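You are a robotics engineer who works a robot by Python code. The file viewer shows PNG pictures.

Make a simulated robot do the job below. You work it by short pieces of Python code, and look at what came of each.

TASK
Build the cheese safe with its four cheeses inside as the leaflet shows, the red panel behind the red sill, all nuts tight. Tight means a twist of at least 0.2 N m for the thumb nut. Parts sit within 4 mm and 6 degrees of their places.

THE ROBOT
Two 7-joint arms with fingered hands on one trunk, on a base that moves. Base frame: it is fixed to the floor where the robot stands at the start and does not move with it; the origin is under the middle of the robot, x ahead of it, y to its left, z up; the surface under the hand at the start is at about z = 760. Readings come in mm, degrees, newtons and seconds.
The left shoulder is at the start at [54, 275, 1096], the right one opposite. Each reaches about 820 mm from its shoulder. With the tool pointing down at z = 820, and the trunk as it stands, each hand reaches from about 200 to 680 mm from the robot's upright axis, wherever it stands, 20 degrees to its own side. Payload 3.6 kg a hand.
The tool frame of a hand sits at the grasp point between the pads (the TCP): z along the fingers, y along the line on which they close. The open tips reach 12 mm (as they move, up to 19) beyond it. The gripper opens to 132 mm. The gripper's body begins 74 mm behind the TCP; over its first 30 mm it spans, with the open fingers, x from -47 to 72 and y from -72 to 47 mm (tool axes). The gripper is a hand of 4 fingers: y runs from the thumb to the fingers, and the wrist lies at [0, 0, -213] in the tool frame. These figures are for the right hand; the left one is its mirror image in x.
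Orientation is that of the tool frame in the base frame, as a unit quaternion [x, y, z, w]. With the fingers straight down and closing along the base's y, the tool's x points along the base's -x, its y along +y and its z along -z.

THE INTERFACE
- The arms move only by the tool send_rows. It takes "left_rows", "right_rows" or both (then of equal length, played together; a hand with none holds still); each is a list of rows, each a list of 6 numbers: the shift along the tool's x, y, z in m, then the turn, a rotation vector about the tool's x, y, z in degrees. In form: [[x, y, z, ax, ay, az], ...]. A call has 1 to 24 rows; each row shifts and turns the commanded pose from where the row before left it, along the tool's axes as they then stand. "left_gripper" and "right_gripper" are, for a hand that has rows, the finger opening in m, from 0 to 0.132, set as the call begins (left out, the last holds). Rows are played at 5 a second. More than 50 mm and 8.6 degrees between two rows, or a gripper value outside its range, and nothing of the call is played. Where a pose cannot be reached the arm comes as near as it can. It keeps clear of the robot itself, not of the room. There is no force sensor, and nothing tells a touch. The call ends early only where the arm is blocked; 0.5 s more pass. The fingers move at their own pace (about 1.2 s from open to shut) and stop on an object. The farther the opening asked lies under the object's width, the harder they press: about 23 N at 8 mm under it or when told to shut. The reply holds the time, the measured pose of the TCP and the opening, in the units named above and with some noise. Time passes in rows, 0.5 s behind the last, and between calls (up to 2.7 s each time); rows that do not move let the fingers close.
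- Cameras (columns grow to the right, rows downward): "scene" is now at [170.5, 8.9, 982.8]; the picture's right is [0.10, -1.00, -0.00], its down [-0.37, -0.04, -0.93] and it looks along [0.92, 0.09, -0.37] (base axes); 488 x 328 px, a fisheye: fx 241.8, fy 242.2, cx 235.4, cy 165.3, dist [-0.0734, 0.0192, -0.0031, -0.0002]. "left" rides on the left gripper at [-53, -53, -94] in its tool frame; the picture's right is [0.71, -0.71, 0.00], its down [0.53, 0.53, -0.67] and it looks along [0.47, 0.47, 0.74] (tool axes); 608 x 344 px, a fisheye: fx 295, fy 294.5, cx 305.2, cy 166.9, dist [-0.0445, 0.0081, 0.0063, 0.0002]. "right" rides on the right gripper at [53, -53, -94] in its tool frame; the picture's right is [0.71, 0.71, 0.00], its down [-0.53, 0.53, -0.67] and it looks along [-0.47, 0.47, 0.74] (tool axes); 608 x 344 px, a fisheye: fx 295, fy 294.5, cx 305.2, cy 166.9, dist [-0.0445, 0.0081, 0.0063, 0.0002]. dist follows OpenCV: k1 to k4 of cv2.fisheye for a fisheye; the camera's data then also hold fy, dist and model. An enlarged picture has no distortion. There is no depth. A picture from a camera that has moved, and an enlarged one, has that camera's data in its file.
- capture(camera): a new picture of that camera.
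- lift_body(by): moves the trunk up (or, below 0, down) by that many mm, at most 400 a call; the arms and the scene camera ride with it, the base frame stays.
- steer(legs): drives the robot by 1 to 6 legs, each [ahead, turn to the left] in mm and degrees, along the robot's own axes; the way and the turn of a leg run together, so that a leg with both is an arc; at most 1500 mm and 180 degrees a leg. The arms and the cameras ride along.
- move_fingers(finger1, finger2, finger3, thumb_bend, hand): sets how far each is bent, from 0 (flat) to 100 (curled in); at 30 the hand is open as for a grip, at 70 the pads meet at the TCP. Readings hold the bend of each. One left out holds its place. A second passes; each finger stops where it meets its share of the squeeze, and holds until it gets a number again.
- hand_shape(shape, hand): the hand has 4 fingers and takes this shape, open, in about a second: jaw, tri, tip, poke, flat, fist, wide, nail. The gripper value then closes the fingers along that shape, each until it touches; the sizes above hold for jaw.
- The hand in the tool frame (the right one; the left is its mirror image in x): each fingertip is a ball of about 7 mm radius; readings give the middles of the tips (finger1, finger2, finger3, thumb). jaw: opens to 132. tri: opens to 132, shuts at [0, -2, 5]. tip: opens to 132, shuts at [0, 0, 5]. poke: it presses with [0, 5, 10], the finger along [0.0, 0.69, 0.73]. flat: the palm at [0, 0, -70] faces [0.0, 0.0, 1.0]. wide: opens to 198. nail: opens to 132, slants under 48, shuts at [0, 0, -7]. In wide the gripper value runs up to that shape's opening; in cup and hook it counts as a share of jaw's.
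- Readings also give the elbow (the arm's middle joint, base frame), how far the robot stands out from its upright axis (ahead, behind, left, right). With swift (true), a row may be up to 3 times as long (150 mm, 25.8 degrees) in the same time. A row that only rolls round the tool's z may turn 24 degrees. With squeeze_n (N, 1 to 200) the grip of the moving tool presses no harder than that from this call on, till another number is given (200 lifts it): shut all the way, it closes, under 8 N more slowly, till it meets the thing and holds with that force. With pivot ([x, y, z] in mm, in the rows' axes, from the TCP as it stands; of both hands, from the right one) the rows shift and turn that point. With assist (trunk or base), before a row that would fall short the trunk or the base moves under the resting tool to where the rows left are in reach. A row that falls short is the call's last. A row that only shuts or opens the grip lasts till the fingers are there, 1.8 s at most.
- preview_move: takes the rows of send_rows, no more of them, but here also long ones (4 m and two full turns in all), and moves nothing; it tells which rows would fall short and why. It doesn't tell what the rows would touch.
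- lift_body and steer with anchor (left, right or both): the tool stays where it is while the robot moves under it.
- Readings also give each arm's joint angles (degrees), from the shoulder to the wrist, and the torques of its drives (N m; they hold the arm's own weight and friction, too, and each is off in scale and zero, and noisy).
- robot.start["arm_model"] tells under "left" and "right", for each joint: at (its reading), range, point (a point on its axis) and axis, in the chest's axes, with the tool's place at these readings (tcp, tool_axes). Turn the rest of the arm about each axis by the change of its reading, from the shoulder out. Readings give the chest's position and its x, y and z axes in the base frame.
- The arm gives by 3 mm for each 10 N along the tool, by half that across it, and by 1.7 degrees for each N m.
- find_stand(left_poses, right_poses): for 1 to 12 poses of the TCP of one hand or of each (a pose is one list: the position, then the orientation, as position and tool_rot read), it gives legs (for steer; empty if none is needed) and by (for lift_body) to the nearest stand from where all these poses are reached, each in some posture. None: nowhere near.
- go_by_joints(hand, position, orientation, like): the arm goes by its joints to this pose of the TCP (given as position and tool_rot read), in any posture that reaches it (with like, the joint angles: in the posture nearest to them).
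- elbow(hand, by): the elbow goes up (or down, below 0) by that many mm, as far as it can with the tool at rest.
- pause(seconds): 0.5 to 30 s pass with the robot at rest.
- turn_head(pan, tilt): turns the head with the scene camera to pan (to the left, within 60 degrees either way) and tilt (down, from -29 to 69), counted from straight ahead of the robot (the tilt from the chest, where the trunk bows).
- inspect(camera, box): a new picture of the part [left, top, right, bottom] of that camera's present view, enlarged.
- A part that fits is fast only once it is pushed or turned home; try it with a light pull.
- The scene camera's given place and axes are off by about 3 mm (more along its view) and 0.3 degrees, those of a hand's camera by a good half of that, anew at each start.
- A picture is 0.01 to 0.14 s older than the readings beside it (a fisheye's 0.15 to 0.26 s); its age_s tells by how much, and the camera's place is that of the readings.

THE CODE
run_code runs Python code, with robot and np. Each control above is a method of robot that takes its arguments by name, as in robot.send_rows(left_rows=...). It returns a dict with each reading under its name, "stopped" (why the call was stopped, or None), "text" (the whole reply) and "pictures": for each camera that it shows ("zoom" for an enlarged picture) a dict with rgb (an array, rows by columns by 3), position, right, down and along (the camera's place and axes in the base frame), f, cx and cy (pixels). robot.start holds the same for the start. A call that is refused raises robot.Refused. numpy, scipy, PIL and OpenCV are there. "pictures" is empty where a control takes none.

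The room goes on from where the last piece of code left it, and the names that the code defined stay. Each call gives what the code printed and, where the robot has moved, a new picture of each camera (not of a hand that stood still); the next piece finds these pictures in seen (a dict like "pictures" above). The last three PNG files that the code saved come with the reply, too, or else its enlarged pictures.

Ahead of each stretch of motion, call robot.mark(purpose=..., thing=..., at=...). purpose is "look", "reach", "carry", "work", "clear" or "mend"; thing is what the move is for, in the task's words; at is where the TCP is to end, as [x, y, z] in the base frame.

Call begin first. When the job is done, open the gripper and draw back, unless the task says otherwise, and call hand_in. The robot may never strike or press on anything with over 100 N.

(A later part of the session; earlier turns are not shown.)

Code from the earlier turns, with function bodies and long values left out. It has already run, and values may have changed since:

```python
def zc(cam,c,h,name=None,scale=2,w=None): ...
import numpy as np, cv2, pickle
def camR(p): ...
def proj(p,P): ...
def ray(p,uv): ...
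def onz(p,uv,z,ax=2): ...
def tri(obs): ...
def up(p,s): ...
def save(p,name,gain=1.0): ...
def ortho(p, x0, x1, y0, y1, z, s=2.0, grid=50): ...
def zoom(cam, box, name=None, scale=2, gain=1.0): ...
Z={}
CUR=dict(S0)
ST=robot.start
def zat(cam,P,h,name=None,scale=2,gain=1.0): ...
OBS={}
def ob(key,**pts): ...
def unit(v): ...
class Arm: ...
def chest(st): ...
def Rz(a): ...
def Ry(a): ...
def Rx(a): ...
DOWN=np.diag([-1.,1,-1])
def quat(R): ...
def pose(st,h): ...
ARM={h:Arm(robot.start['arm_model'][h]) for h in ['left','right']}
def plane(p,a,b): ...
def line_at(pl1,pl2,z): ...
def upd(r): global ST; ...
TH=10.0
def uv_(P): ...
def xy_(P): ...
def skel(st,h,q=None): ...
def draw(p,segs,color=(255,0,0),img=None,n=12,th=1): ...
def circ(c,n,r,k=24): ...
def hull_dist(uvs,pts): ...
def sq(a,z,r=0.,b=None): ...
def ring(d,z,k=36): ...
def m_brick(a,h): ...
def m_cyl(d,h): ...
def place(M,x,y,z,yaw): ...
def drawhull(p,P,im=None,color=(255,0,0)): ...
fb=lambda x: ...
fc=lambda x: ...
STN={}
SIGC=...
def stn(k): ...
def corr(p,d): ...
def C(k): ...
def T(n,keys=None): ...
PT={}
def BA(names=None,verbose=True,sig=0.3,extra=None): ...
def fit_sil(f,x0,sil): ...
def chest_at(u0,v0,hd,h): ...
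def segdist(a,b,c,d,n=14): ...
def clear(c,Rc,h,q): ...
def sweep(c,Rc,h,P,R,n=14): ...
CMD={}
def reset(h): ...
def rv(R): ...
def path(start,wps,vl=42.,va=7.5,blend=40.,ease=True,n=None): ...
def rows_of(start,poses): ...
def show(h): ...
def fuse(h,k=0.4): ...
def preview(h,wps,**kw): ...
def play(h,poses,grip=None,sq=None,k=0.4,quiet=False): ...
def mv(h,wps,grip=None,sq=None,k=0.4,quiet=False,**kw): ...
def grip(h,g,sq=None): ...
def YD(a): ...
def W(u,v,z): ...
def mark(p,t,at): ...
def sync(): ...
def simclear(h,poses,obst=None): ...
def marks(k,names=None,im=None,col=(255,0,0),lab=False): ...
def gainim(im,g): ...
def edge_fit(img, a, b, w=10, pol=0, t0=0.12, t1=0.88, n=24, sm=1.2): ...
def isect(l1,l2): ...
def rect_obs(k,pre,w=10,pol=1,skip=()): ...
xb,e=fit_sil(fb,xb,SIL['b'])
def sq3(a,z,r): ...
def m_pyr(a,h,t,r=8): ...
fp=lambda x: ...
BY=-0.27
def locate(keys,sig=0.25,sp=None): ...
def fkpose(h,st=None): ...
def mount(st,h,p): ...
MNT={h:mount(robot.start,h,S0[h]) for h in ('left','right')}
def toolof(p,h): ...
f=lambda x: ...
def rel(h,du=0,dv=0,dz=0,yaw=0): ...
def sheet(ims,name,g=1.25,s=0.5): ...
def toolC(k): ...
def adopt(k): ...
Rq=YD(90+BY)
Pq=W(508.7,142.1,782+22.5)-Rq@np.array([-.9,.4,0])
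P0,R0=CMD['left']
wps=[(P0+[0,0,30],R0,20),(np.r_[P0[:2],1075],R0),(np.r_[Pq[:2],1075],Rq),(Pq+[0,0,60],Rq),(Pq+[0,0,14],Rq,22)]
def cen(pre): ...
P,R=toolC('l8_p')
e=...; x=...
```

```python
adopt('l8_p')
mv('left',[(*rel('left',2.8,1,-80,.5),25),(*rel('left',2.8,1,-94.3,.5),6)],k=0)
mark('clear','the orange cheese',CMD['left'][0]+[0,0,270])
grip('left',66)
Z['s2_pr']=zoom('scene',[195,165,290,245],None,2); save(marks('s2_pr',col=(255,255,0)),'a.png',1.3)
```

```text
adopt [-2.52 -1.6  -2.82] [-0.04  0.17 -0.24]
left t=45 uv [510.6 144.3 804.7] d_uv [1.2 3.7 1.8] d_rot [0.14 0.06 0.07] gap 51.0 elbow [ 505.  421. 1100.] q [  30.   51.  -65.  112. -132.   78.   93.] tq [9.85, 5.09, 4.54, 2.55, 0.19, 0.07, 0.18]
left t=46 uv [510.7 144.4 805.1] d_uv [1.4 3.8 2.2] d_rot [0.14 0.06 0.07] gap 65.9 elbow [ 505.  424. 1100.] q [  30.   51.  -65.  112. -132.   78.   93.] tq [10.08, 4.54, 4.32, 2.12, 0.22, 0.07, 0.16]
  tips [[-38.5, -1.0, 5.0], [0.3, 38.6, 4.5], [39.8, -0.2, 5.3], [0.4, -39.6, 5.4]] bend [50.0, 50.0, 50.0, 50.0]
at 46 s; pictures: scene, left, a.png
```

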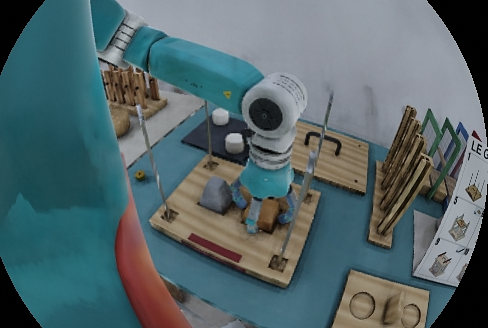

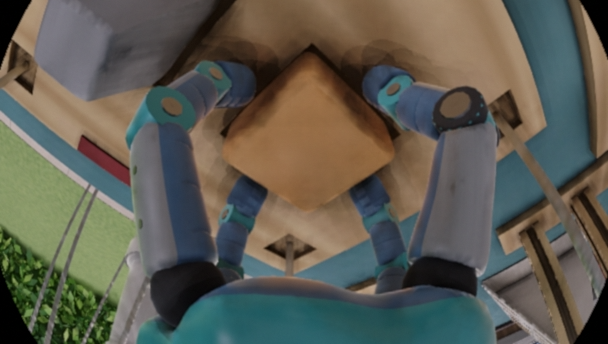

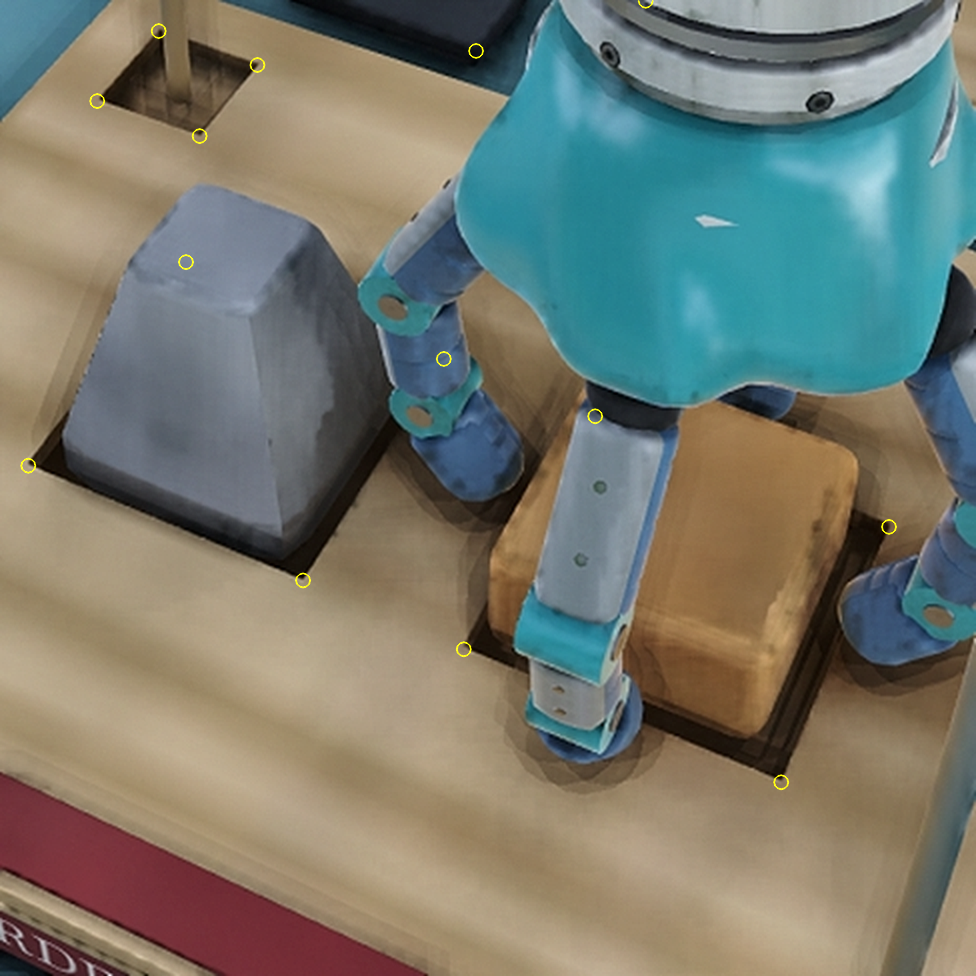

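```python
sync()
Z['l9_p']=zoom('left',[215,20,400,215],None,2); save(marks('l9_p',col=(255,255,0)),'a.png',1.3)
Z['l9_s']=zoom('left',[255,220,335,275],None,2); save(marks('l9_s',col=(255,255,0)),'b.png',1.2)
print(uv_(toolC('l9_p')[0]))
```

```text
[511.59 143.47 802.61]
at 46 s; pictures: a.png, b.png
```

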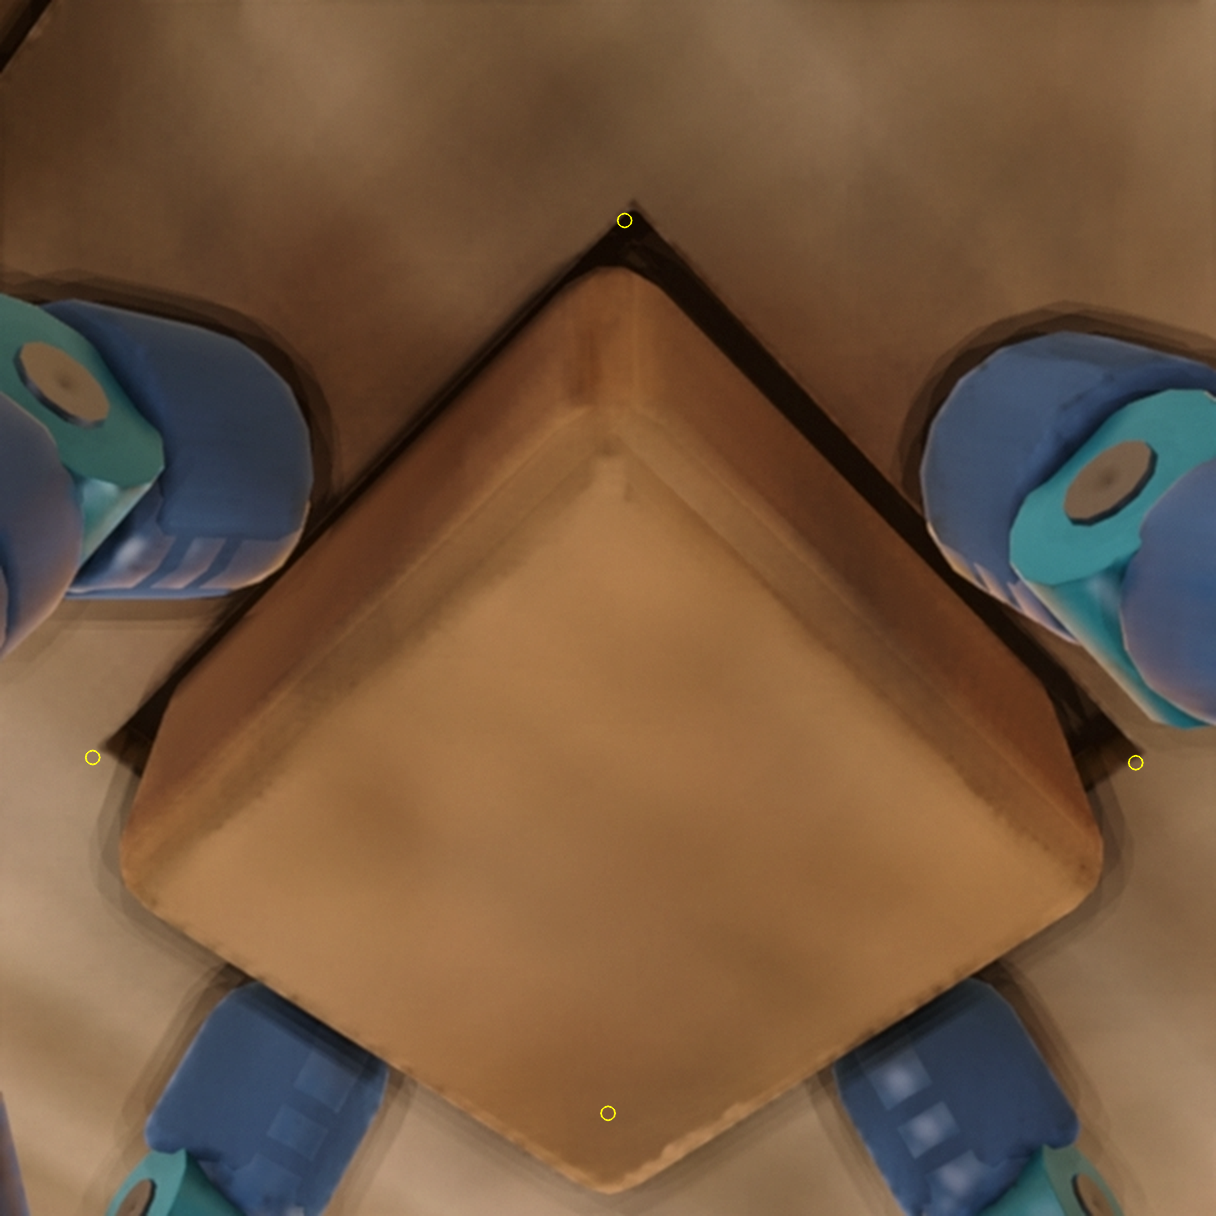

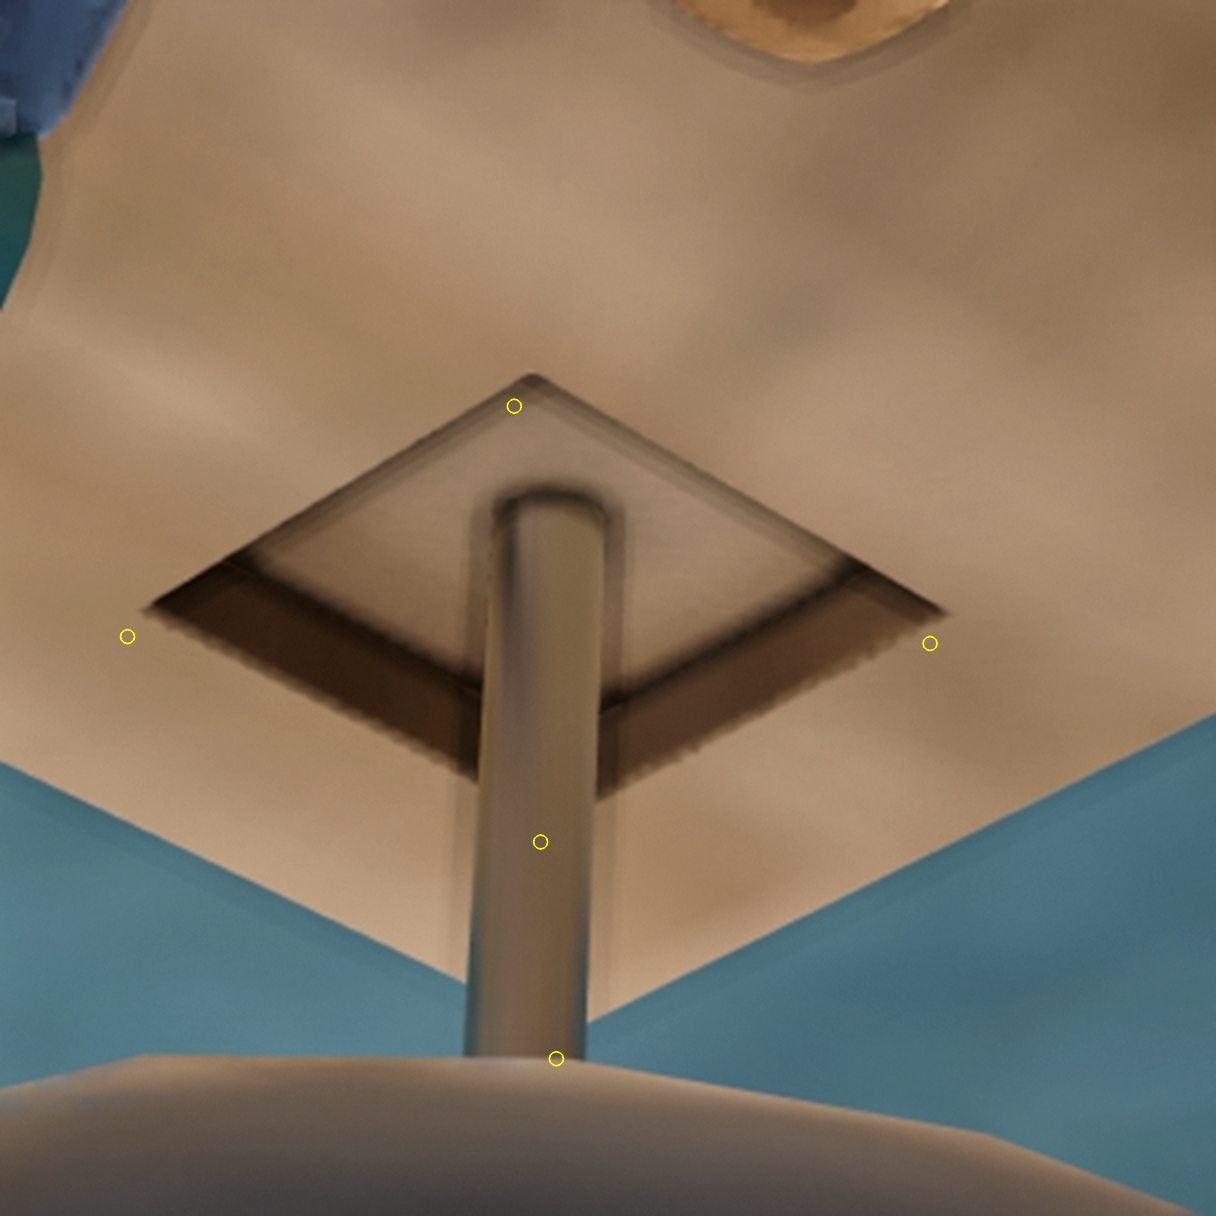

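```python
ob('l9_p',pR_BL=(634,206),pR_FL=(101,748),pR_BR=(1146,754))
ob('l9_s',sFR_BL=(533,372),sFR_BR=(950,614),sFR_FL=(140,609))
ob('s2_pr',pR_FL=(465,648),pR_FR=(780,778),pR_BR=(886,525),pL_FL=(29,464),pL_FR=(302,577),sBL_FL=(98,100),sBL_FR=(198,134),sBL_BR=(255,64))
BA()
P,R=toolC('l9_p'); print('tool',uv_(P),'cmd',uv_(CMD['left'][0]),STN[stn('l9_p')])
x,e=fit_sil(lambda x: place(m_brick(xb[3],xb[4]),*x),[*P[:2],P[2]-22,10],{'l9_p':[(480,372),(250,612),(760,388),(980,622),(200,943),(520,1143),(700,1146),(1020,944),(145,770),(1080,770)],'s2_pr':[(760,412),(830,440),(857,490),(800,650),(700,718),(520,490),(490,590)]}); print(uv_(x[:3]),x[3]-TH,e,'pocket',uv_(cen('pR_')))
```

```text
s [ 0.71  3.2   0.4  -0.07  0.15 -0.03] +- [0.67 1.08 0.79 0.08 0.08 0.07]
l [-1.39 -0.46 -1.36  0.09 -0.07  0.06] +- [0.62 0.83 0.93 0.08 0.08 0.08]
r [-0.61 -0.09 -0.74 -0.02  0.02  0.04] +- [1.12 1.03 1.22 0.1  0.1  0.1 ]
rms 0.4247510871648302 max station [0.89 1.23 0.61 0.11 0.07 0.05]
tool [511.01 143.51 803.01] cmd [509.37 140.59 802.88] [-0.39  0.41 -0.05 -0.07 -0.03  0.  ]
[511.66 144.02 781.7 ] -0.1797883002766998 0.47431486599864275 pocket [509.83 141.13 785.64]
at 46 s; pictures: none, as the robot has not moved
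```

```python
mark('mend','the orange cheese',cen('pR_')+[0,0,18])
grip('left',0,sq=8)
mv('left',[(*rel('left',-1.5,-2.4,0.8),1.5)],k=0)
upd(robot.capture(camera='left'))
Z['l10_p']=zoom('left',[215,20,400,215],None,2); Z['l10_s']=zoom('left',[255,220,335,275],None,2)
print(uv_(toolC('l10_p')[0]))
sheet([marks('l10_p',col=(255,255,0)),marks('l10_s',col=(255,255,0))],'a.png',1.3,0.6)
```

```text
left t=47 uv [510.9 144.5 804.9] d_uv [1.5 3.9 2. ] d_rot [0.15 0.22 0.07] gap 50.6 elbow [ 505.  424. 1100.] q [  30.   51.  -65.  112. -132.   78.   93.] tq [9.73, 4.09, 4.59, 2.06, 0.14, -0.05, 0.16]
  tips [[-33.2, 0.1, 5.3], [-0.1, 33.1, 5.6], [31.9, -0.3, 5.6], [0.3, -32.5, 5.0]] bend [54.0, 54.0, 55.0, 55.0]
left t=48 uv [508.6 140.6 804.9] d_uv [0.8 2.4 1.2] d_rot [0.15 0.22 0.07] gap 50.0 elbow [ 505.  420. 1099.] q [  30.   51.  -65.  112. -132.   78.   94.] tq [10.59, 4.36, 4.69, 2.08, 0.23, 0.07, 0.22]
[511.01 140.33 804.64]
at 48 s; pictures: scene, left, a.png
```

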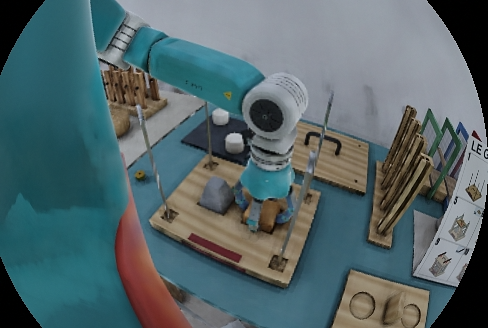

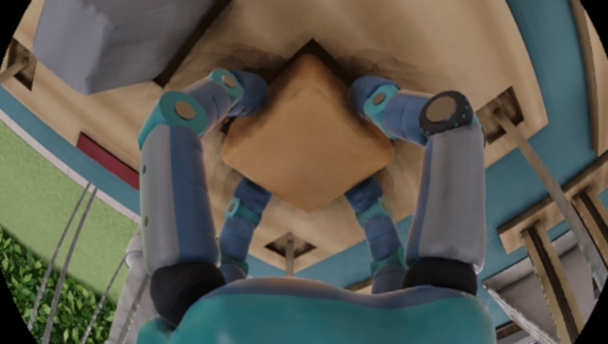

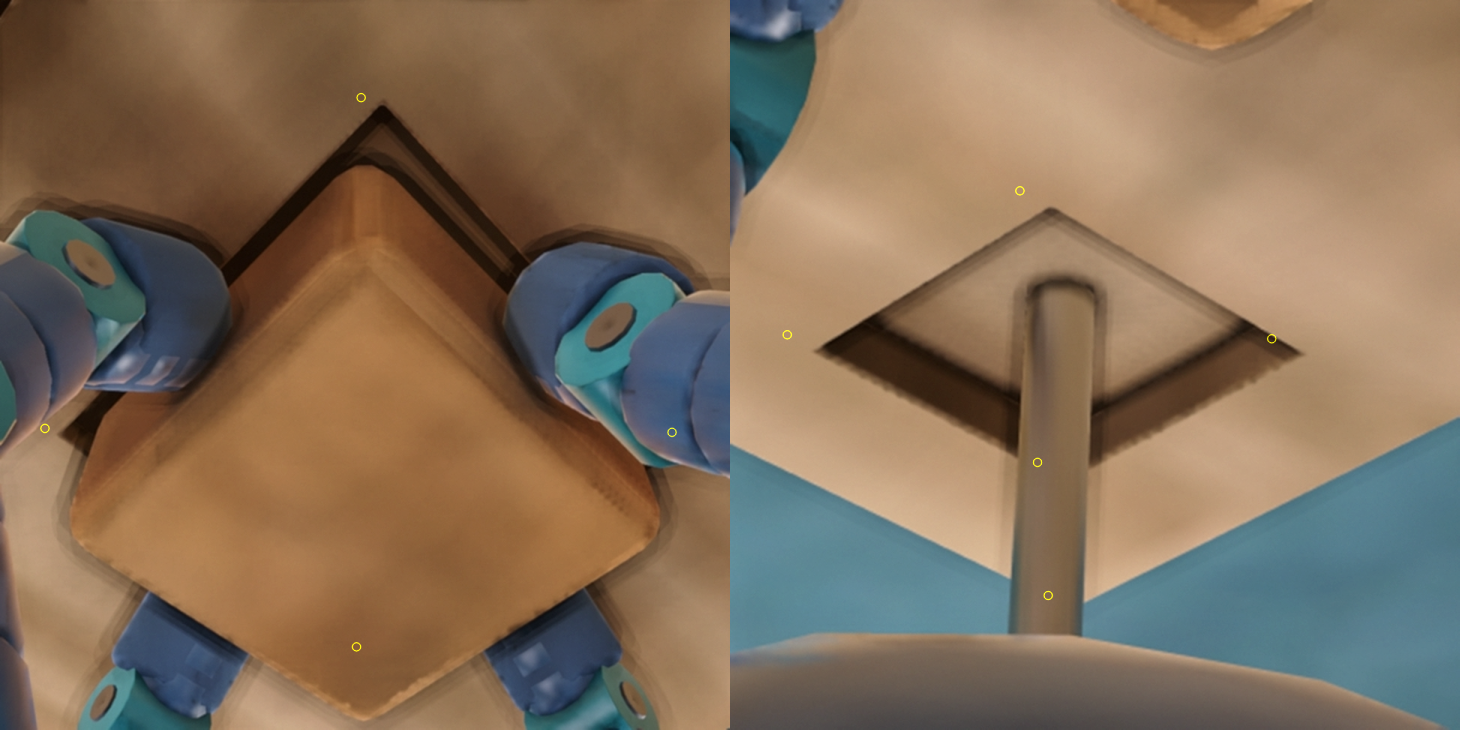

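```python
def un(uv,i,s=0.6,Wd=1216): return ((uv[0]-i*1216*s+.5)*Wd/(1216*s)-.5,(uv[1]+.5)*Wd/(1216*s)-.5)
ob('l10_p',pR_BL=un((382,102),0),pR_FL=un((58,436),0))
ob('l10_s',sFR_BL=un((1050,206),1),sFR_BR=un((1305,354),1),sFR_FL=un((813,351),1))
locate(['l10_p','l10_s'],sp=np.array([1.5,1.5,1.5,.1,.1,.1]))
P,R=toolC('l10_p'); print('tool',uv_(P),'cmd',uv_(CMD['left'][0]))
x,e=fit_sil(lambda x: place(m_brick(xb[3],xb[4]),*x),[*P[:2],P[2]-22,10],{'l10_p':[un(a,0) for a in [(300,215),(250,267),(440,215),(490,268),(120,571),(310,689),(420,692),(610,574),(85,465),(650,480)]]}); print(uv_(x[:3]),x[3]-TH,e,'pocket',uv_(cen('pR_')))
```

```text
locate ['l10_p', 'l10_s'] [-2.26 -1.06  1.   -0.01 -0.03  0.04] rms 0.54
tool [509.44 142.05 803.21] cmd [507.87 138.19 803.68]
[509.69 142.59 782.08] -0.4210773156604972 0.16165847613917964 pocket [509.83 141.13 785.64]
at 48 s; pictures: none, as the robot has not moved
```

```python
PC={i:np.mean([PT['p%d%s'%(i,s)] for s in ('FR','BL')],0) for i in range(1,5)}
for i in PC: print(i,uv_(PC[i]))
print(uv_(ST['chest position']))
def ikq(c,Rc,h,P,R,q=None):
    q=np.array(robot.start[h+'_joint angles']) if q is None else q
    return ARM[h].ik(Rc.T@(np.array(P)-c),Rc.T@R,q,120,0)
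for hh in (270,325):
  c,Rc=chest_at(109,73,30,hh); print('h',hh)
  for nm,P in [('p1',[583,-113,950]),('p4',[791,-122,950]),('FRhi',[429,79,1228]),('FRlo',[429,79,970]),('BLhi',[590,298,1228]),('BLlo',[590,298,970]),('FLhi',[430,299,1228]),('BRhi',[589,78,1228]),('g2',[805,-279,948]),('g_hi',[509,79,1215])]:
    q,e=ikq(c,Rc,'right',xy_(P),YD(0)); print('  ',nm,q.round(),round(e,1))
```

```text
1 [ 584.1  -113.55  968.79]
2 [ 654.26 -117.05  968.55]
3 [ 723.63 -120.32  968.55]
4 [ 792.79 -123.44  968.83]
[ 112.56   72.86 1273.4 ]
h 270
   p1 [ 21.  76. -50. 117.  65. -71. -14.] 0.0
   p4 [ 42.  59. -50.  61.  76. -75. -53.] 0.0
   FRhi [  75.   48.  -47.  135.  103. -107.   43.] 0.0
   FRlo [ 42.  41. -69. 126.  53. -95.  27.] 0.0
   BLhi [  88.   20.  -55.   61.   80. -105.   -3.] 0.0
   BLlo [ 67.   9. -64.  49.  65. -82. -10.] 0.0
   FLhi [  88.   15.  -56.   87.   86. -107.   28.] 0.0
   BRhi [  69.   56.  -44.  110.   92. -110.    7.] 0.0
   g2 [ 35.  66. -46.  47.  84. -71. -77.] 0.0
   g_hi [  68.   53.  -45.  125.   96. -109.   24.] 0.0
h 325
   p1 [ 20.  70. -53. 110.  59. -67. -16.] 0.0
   p4 [ 41.  52. -51.  50.  74. -69. -58.] 0.0
   FRhi [  67.   46.  -51.  137.   92. -106.   42.] 0.0
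   FRlo [ 37.  39. -71. 119.  46. -89.  22.] 0.0
   BLhi [  83.   19.  -57.   63.   77. -101.   -3.] 0.0
   BLlo [ 65.   3. -65.  35.  63. -75. -17.] 0.0
   FLhi [  82.   14.  -59.   88.   81. -104.   27.] 0.0
   BRhi [  63.   56.  -47.  112.   86. -105.    6.] 0.0
   g2 [ 37.  57. -47.  31.  84. -67. -86.] 0.0
   g_hi [  62.   53.  -49.  126.   87. -105.   22.] 0.0
at 48 s; pictures: none, as the robot has not moved
```

```python
mark('clear','the orange cheese',W(690,-15,1060))
grip('left',66)
AX=np.r_[ST['chest position'][:2],0]; turn=40-ST['robot x, y, heading'][2]
Rfin=Rz(TH)@Rx(-25)@Rz(135)@DOWN; Pfin=W(480,520,1130)
print(uv_(Rfin[:,2]), uv_(Rfin@MNT['left'][1][:,2]))
Ppre=AX+Rz(-turn)@(Pfin-AX)-[0,0,70]; Rpre=Rz(-turn)@Rfin; print(uv_(Ppre))
P0,R0=CMD['left']
wps=[(P0+[0,0,40],R0,25),(np.r_[P0[:2],1075],R0),(Ppre,Rpre)]
print(preview('left',wps)); simclear('left',path(CMD['left'],wps))
```

```text
left t=49 uv [508.8 140.5 805.3] d_uv [1.  2.3 1.6] d_rot [0.14 0.06 0.07] gap 65.3 elbow [ 505.  420. 1099.] q [  30.   51.  -65.  112. -132.   78.   94.] tq [10.13, 5.02, 4.45, 2.16, 0.2, 0.02, 0.19]
  tips [[-38.9, 0.2, 4.2], [-0.2, 38.3, 4.7], [39.1, 0.0, 4.5], [0.3, -38.3, 4.9]] bend [50.0, 50.0, 50.0, 50.0]
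[ 0.   -0.42 -0.91] [-0.   -0.92 -0.39]
[ 685.08  -11.8  1060.  ]
every row is in reach
left fingertips at the last pose, as now bent (base frame): [[676.0, 145.0, 1046.0], [639.0, 112.0, 1069.0], [675.0, 71.0, 1069.0], [712.0, 104.0, 1046.0]]
min clearance 41, max ik err 0.0 last q [ 68.  37. -45.  59. -87. 100.  47.] elbow [ 584.  260. 1220.]
at 49 s; pictures: scene, left
```

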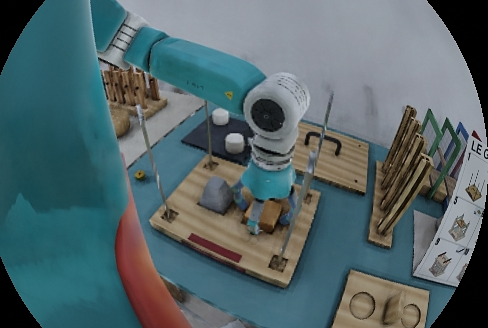

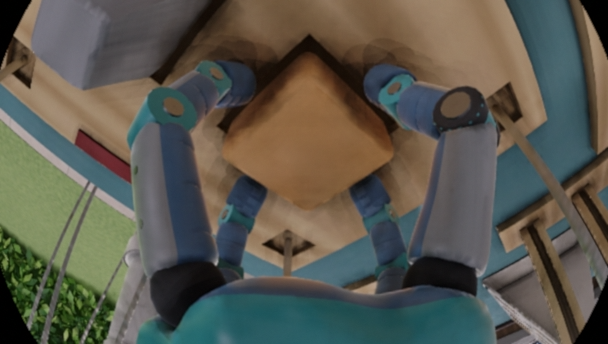

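```python
mv('left',[(P0+[0,0,40],R0,25),(np.r_[P0[:2],1070],R0)],k=.3,quiet=True)
mv('left',[(np.r_[P0[:2],1095],R0),(Ppre,Rpre)],grip=132,k=.3)
mark('reach','the first post',PC[1])
r=upd(robot.lift_body(by=70))
r=upd(robot.steer(legs=[[0,36]])); print(uv_(r['chest position']),r['robot x, y, heading'],r['trunk travel left (down, up)'])
```

```text
left t=53 uv [ 685.5  -12.6 1062.3] d_uv [ 0.4 -0.8  2.3] d_rot [ 0.28 -0.15 -0.1 ] gap 131.5 elbow [ 585.  263. 1229.] q [ 69.  38. -48.  59. -85.  98.  47.] tq [18.03, 4.7, 5.08, 1.11, 0.37, -0.13, 0.22]
[ 110.35   40.76 1344.9 ] [102.0, 56.4, 17.0] [-622.0, 54.0]
at 57 s; pictures: scene, right, left
```

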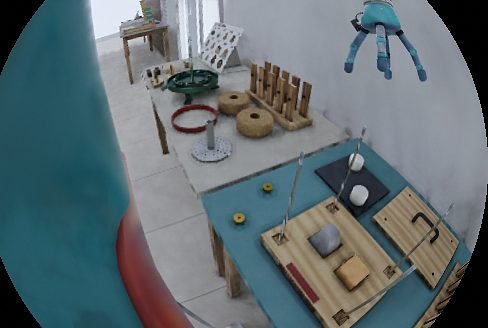

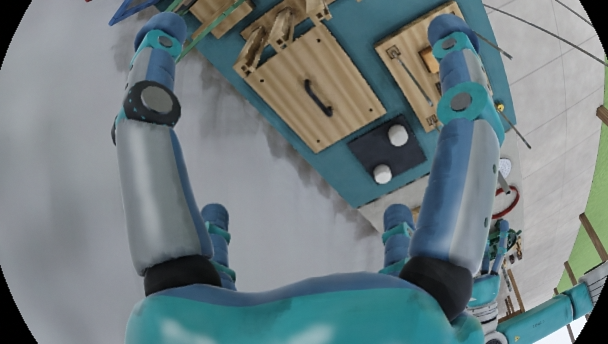

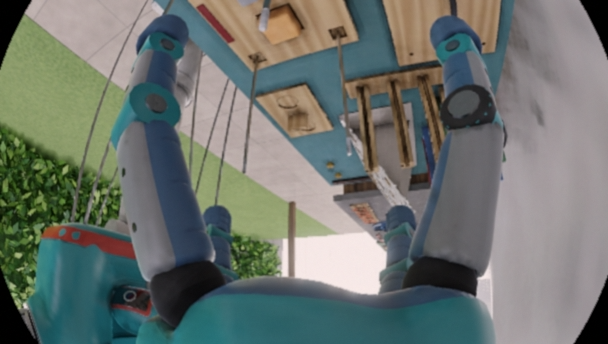

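```python
r=upd(robot.steer(legs=[[0,24]])); print(uv_(r['chest position']),r['robot x, y, heading'])
r=upd(robot.turn_head(pan=-35,tilt=45))
reset('left'); reset('right'); show('left'); show('right')
```

```text
[ 119.56   21.57 1345.9 ] [111.2, 45.2, 40.3]
left t=61 uv [ 484.7  473.4 1132.2] d_uv [0. 0. 0.] d_rot [0. 0. 0.] gap 131.5 elbow [ 195.  530. 1318.] q [ 72.  42. -57.  60. -78.  93.  46.] tq [18.36, 4.88, 5.12, 0.57, 0.45, 0.0, 0.2]
right t=61 uv [ 695.    79.4 1291.9] d_uv [0. 0. 0.] d_rot [0. 0. 0.] gap 131.8 elbow [ 604. -171. 1386.] q [  82.   46.  -46.   76.   85. -116.  -44.] tq [12.72, 3.09, 2.86, 1.98, -0.21, -0.08, 0.0]
at 61 s; pictures: scene, right, left
```

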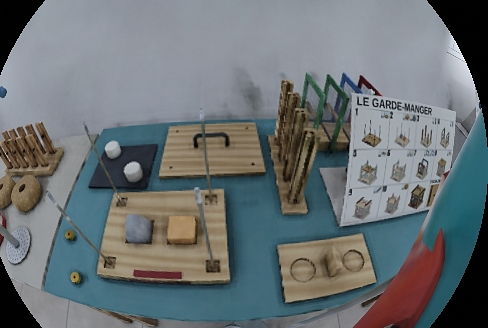

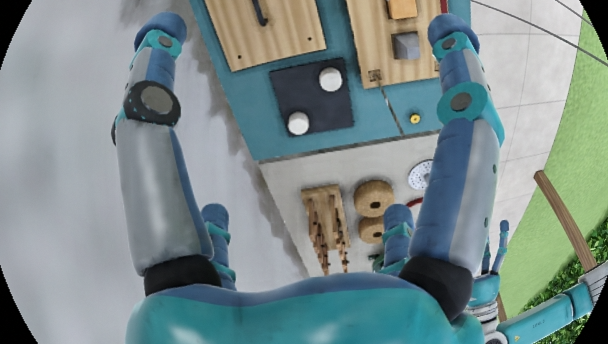

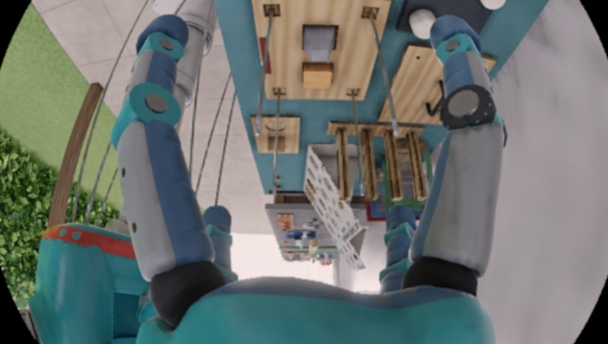

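```python
sync()
RODS={n:np.r_[cen('s'+n+'_')[:2],1021.3] for n in ('FR','BR','FL','BL')}
def tile(ims,name,g=1.25,sz=488,cols=2):
    ims=[cv2.resize(i,(sz,sz),interpolation=cv2.INTER_AREA if i.shape[0]>sz else cv2.INTER_CUBIC) for i in ims]
    while len(ims)%cols: ims.append(np.zeros_like(ims[0]))
    save(np.concatenate([np.concatenate(ims[i:i+cols],1) for i in range(0,len(ims),cols)],0),name,g)
def crop(k,P,r=60,s=4):
    # a sub-picture of Z[k] round the point P, enlarged s times, with its own camera data
    p=Z[k]; u,v=proj(C(k),P)[0]; u0=int(round(u))-r; v0=int(round(v))-r
    big=cv2.copyMakeBorder(p['rgb'],2*r,2*r,2*r,2*r,cv2.BORDER_CONSTANT); q=dict(p)
    q['rgb']=big[v0+2*r:v0+4*r,u0+2*r:u0+4*r]; q['cx']=p['cx']-u0; q['cy']=p['cy']-v0
    return up(q,s)
def zpt(key,cam,P,mm=15,sz=488):
    # picture of sz px that spans about +-mm round P
    p=CUR[cam]; c=proj(p,P)[0]; d=np.linalg.norm(P-p['position']); r=max(mm/d*p['f']*1.3,14); H,Wd=p['rgb'].shape[:2]
    c=np.clip(c,[r,r],[Wd-r,H-r]); z=zoom(cam,[c[0]-r,c[1]-r,c[0]+r,c[1]+r],None,1); Z[key]=z
    dz=(P-z['position'])@z['along']; rr=int(mm/dz*z['f']); rr=max(8,min(rr,z['rgb'].shape[0]//2))
    Z[key]=crop(key,P,rr,sz/(2*rr)); return key
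for c,cam in (('s','scene'),('l','left')):
    ks=[zpt(f'{c}11_rod{n}',cam,RODS[n],9) for n in ('BL','BR','FL','FR')]
    tile([marks(k,[RODS[k[-2:]]],col=(255,0,0)) for k in ks],'a.png' if c=='s' else 'b.png',1.2)
Z['s11_base']=zoom('scene',[92,185,235,290],None,2); Z['l11_base']=zoom('left',[250,0,392,105],None,2)
for k in ['s11_base','l11_base']:
    for pre in ['sFR_','sFL_','sBL_','sBR_']: rect_obs(k,pre,w=12 if k[0]=='l' else 8)
Z['s11_posts']=zoom('scene',[272,72,330,142],'c.png',2,1.3)
```

```text
s11_base sFR_ {'FR': [1.0, -0.2], 'BR': [0.7, -0.6], 'BL': [0.6, -0.8], 'FL': [0.5, -1.0]}
s11_base sFL_ {'FR': [1.6, -1.5], 'BR': [1.7, -2.3], 'BL': [0.0, -1.6], 'FL': [1.3, -1.7]}
s11_base sBL_ {'FR': [1.2, -0.7], 'BR': [1.9, -1.4], 'BL': [1.0, -1.5], 'FL': [0.7, -1.4]}
s11_base sBR_ {'FR': [0.2, -0.7], 'BR': [0.9, -0.6], 'BL': [2.5, -1.4], 'FL': [-0.3, -0.7]}
l11_base sFR_ {'FR': [-4.5, 1.5], 'BR': [-5.8, 0.4], 'BL': [-4.8, 1.3], 'FL': [-4.2, 1.6]}
l11_base sFL_ {'FR': [-5.1, 2.4], 'BR': [-5.3, 1.2], 'BL': [-5.7, -3.5], 'FL': [-6.0, 1.2]}
l11_base sBL_ {'FR': [-5.4, -3.3], 'BR': [-7.4, 0.3], 'BL': [-5.3, -4.6], 'FL': [-6.2, -1.7]}
l11_base sBR_ {'FR': [-2.9, -1.8], 'BR': [-5.4, -1.5], 'BL': [-5.0, -0.2], 'FL': [-4.8, -1.0]}
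at 61 s; pictures: a.png, b.png, c.png
```

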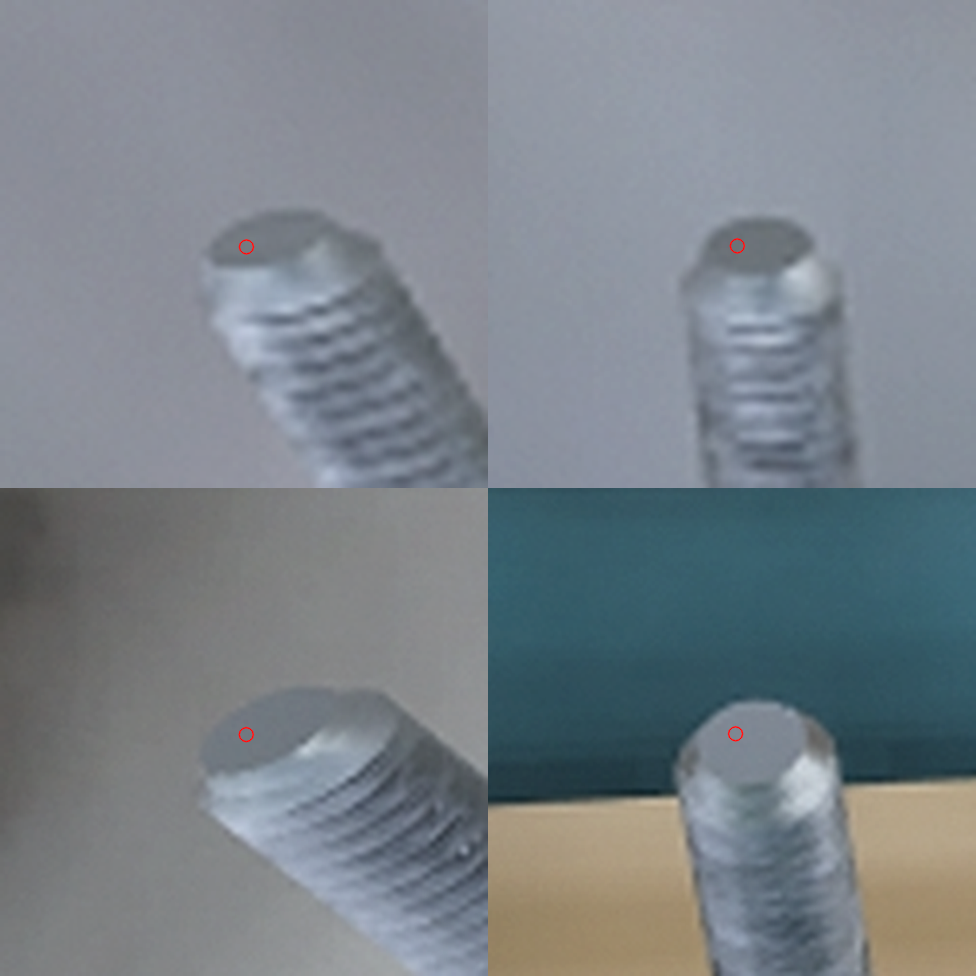

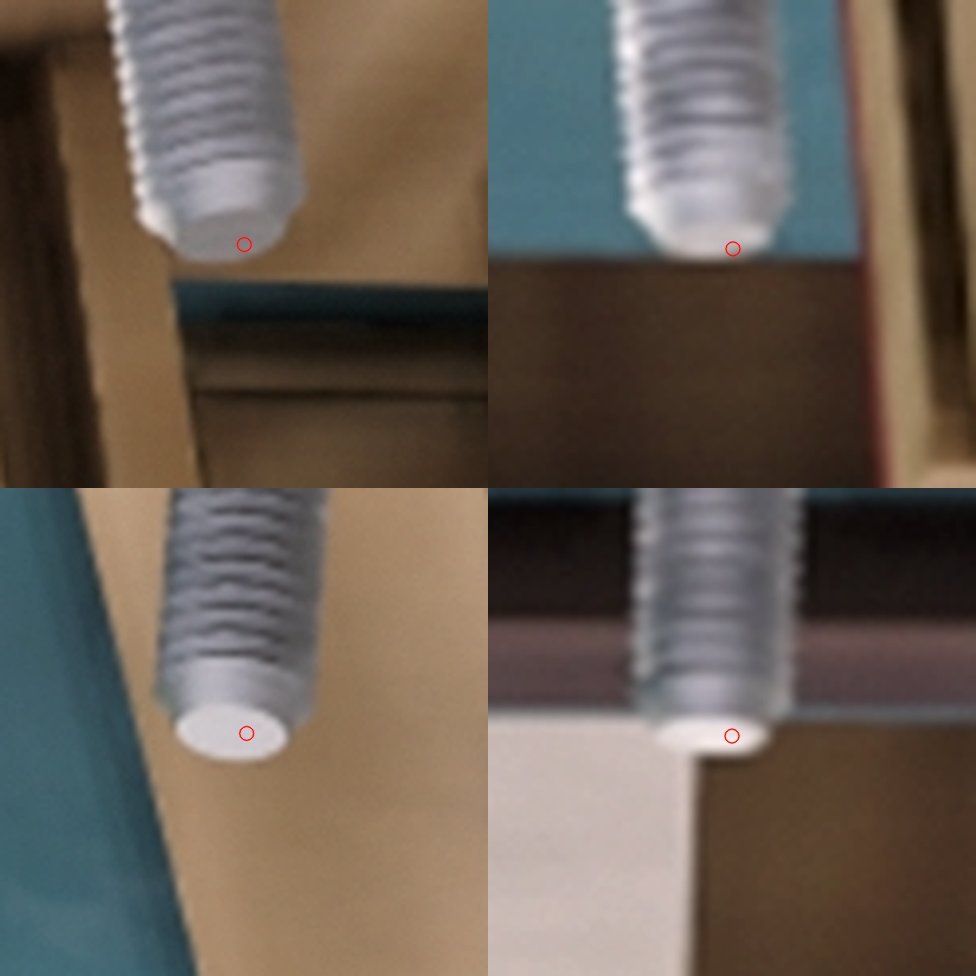

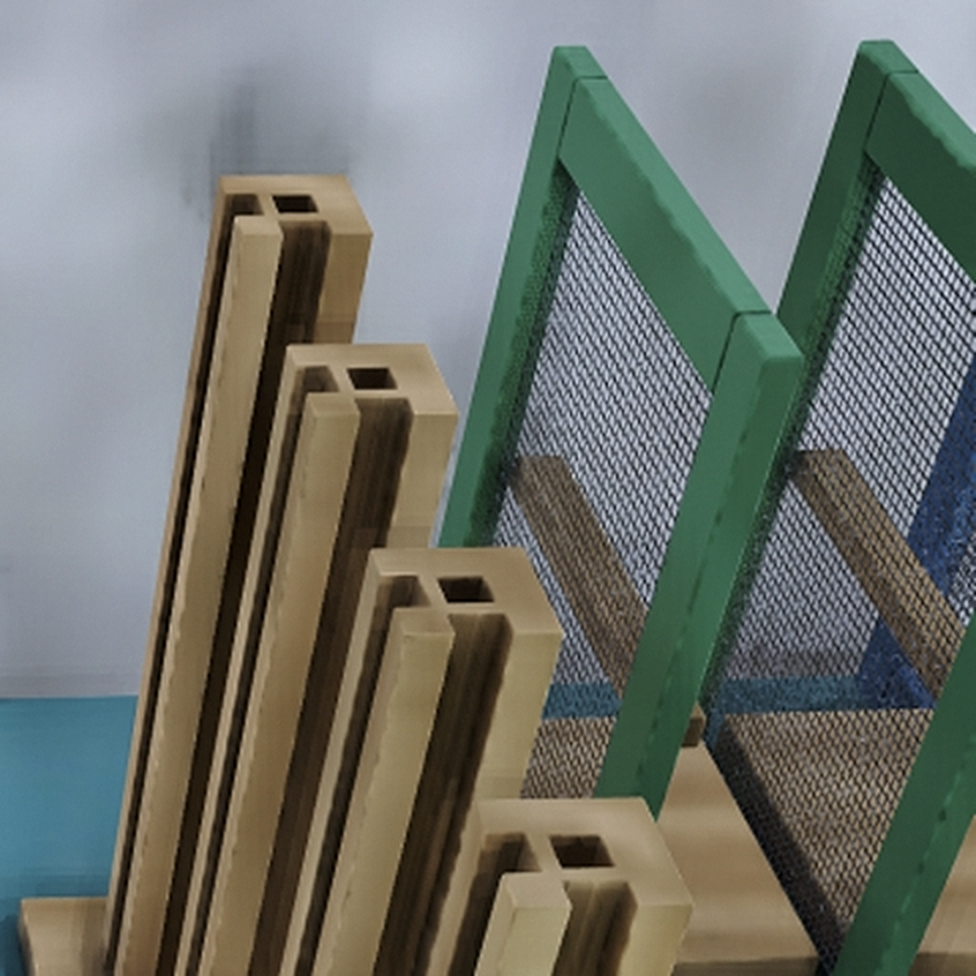

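```python
for n,uv in dict(BL=(268,238),BR=(271,245),FL=(273,243),FR=(263,255)).items(): ob('s11_rod'+n,**{'rod'+n:uv})
for n,uv in dict(BL=(227,235),BR=(223,239),FL=(231,244),FR=(224,248)).items(): ob('l11_rod'+n,**{'rod'+n:uv})
ob('s11_posts',p4BL=(219,177),p4BR=(347,174),p4FR=(372,233),p3BL=(287,346),p3BR=(428,344),p3FR=(459,415),p2BL=(370,549),p2BR=(524,547),p2FR=(564,632),p1BL=(474,800),p1BR=(645,797),p1FR=(692,904),g1BL=(554,46),g1BR=(585,45),g1FL=(763,361),g1FR=(804,358),g2BL=(860,41),g2BR=(889,40))
OBS.pop('p1FL'); PT.pop('p1FL')
BA()
for n in ('FR','BR','FL','BL'): print(n,uv_(PT['rod'+n]),uv_(cen('s'+n+'_')))
for i in range(1,5): print(i,[uv_(PT['p%d%s'%(i,s)]) for s in ('FR','BR','BL')])
print([(n,uv_(PT[n])) for n in ('g1FL','g1FR','g1BL','g1BR','g2BL','g2BR')])
print({k:STN[stn(k)] for k in ['s11_base','l11_base','r1_posts']})
```

```text
s [ 0.45  2.81  0.64 -0.14  0.19 -0.08] +- [0.55 0.85 0.75 0.06 0.07 0.06]
l [-1.55 -0.71 -1.07  0.11 -0.06  0.12] +- [0.49 0.74 0.76 0.06 0.07 0.06]
r [-0.54  0.18 -0.77  0.01  0.01  0.03] +- [1.05 0.98 1.16 0.09 0.1  0.1 ]
rms 0.4409137002653651 max station [1.89 1.11 0.71 0.11 0.07 0.07]
FR [ 429.79   79.48 1020.85] [429.69  79.55 785.31]
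BR [ 589.46   78.4  1020.88] [589.31  78.44 785.58]
FL [ 430.89  299.09 1020.94] [430.93 299.36 785.61]
BL [ 590.82  298.1  1020.88] [590.74 298.32 785.61]
1 [array([ 570.94, -125.41,  968.9 ]), array([ 596.49, -127.29,  968.18]), array([ 597.51, -101.58,  968.5 ])]
2 [array([ 640.89, -129.1 ,  968.51]), array([ 666.43, -130.43,  968.3 ]), array([ 667.91, -104.92,  968.22])]
3 [array([ 710.21, -132.35,  968.33]), array([ 736.22, -133.93,  968.2 ]), array([ 737.5 , -108.15,  968.15])]
4 [array([ 779.53, -135.48,  968.62]), array([ 806.13, -137.17,  968.14]), array([ 806.77, -111.28,  968.36])]
[('g1FL', array([ 741.38, -202.04,  959.25])), ('g1FR', array([ 741.69, -210.16,  959.02])), ('g1BL', array([ 884.26, -206.83,  959.76])), ('g1BR', array([ 883.91, -213.83,  959.84])), ('g2BL', array([ 884.29, -277.81,  958.93])), ('g2BR', array([ 883.27, -284.  ,  959.38]))]
{'s11_base': array([-0.21, -0.12,  0.03, -0.03, -0.02, -0.02]), 'l11_base': array([0.36, 0.29, 0.03, 0.01, 0.07, 0.05]), 'r1_posts': array([-0.68, -0.23,  0.04, -0.01, -0.03, -0.03])}
at 61 s; pictures: none, as the robot has not moved
```

```python
RODS={n:PT['rod'+n].copy() for n in ('FR','BR','FL','BL')}; BY=-0.3
PC={i:np.r_[np.mean([PT['p%d%s'%(i,s)] for s in ('FR','BL')],0)[:2],968.4] for i in range(1,5)}; PY=-2.75
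h='right'; Rg=YD(PY); Pg=PC[1]+[0,0,-15]
wps=[(Pg+[0,0,140],Rg),(Pg+[0,0,50],Rg,30)]
print(preview(h,wps+[(Pg,Rg)]))
mark('reach','the first post',Pg)
mv(h,wps,grip=46,blend=70,k=.3)
```

```text
every row is in reach
right fingertips at the last pose, as now bent (base frame): [[523.0, -20.0, 949.0], [585.0, 61.0, 950.0], [665.0, -2.0, 950.0], [603.0, -83.0, 950.0]]
right t=65 uv [ 582.1 -114.7 1005.3] d_uv [-2.1 -1.2  1.9] d_rot [-0.03 -0.23  0.2 ] gap 45.2 elbow [ 545. -387. 1316.] q [ 45.  79. -67. 125.  73. -72.   1.] tq [6.78, 5.3, 2.81, 2.65, -0.18, 0.0, -0.02]
at 65 s; pictures: scene, right
```

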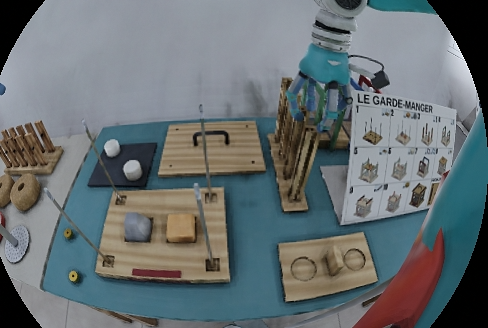

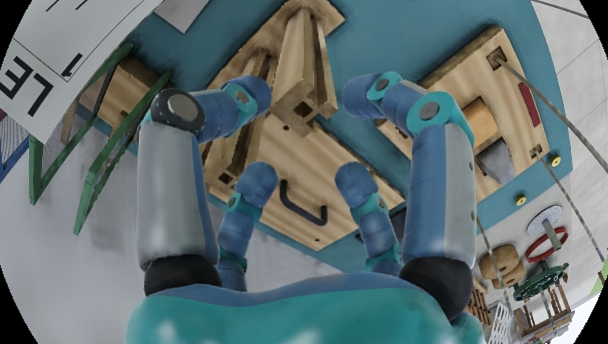

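```python
sync()
Z['r12_top']=zoom('right',[255,0,355,145],None,2); save(marks('r12_top',col=(255,0,0)),'a.png',1.3)
Z['r12_base']=zoom('right',[470,25,570,175],None,2); save(marks('r12_base',col=(255,0,0)),'b.png',1.2)
```

```text
at 65 s; pictures: a.png, b.png
```

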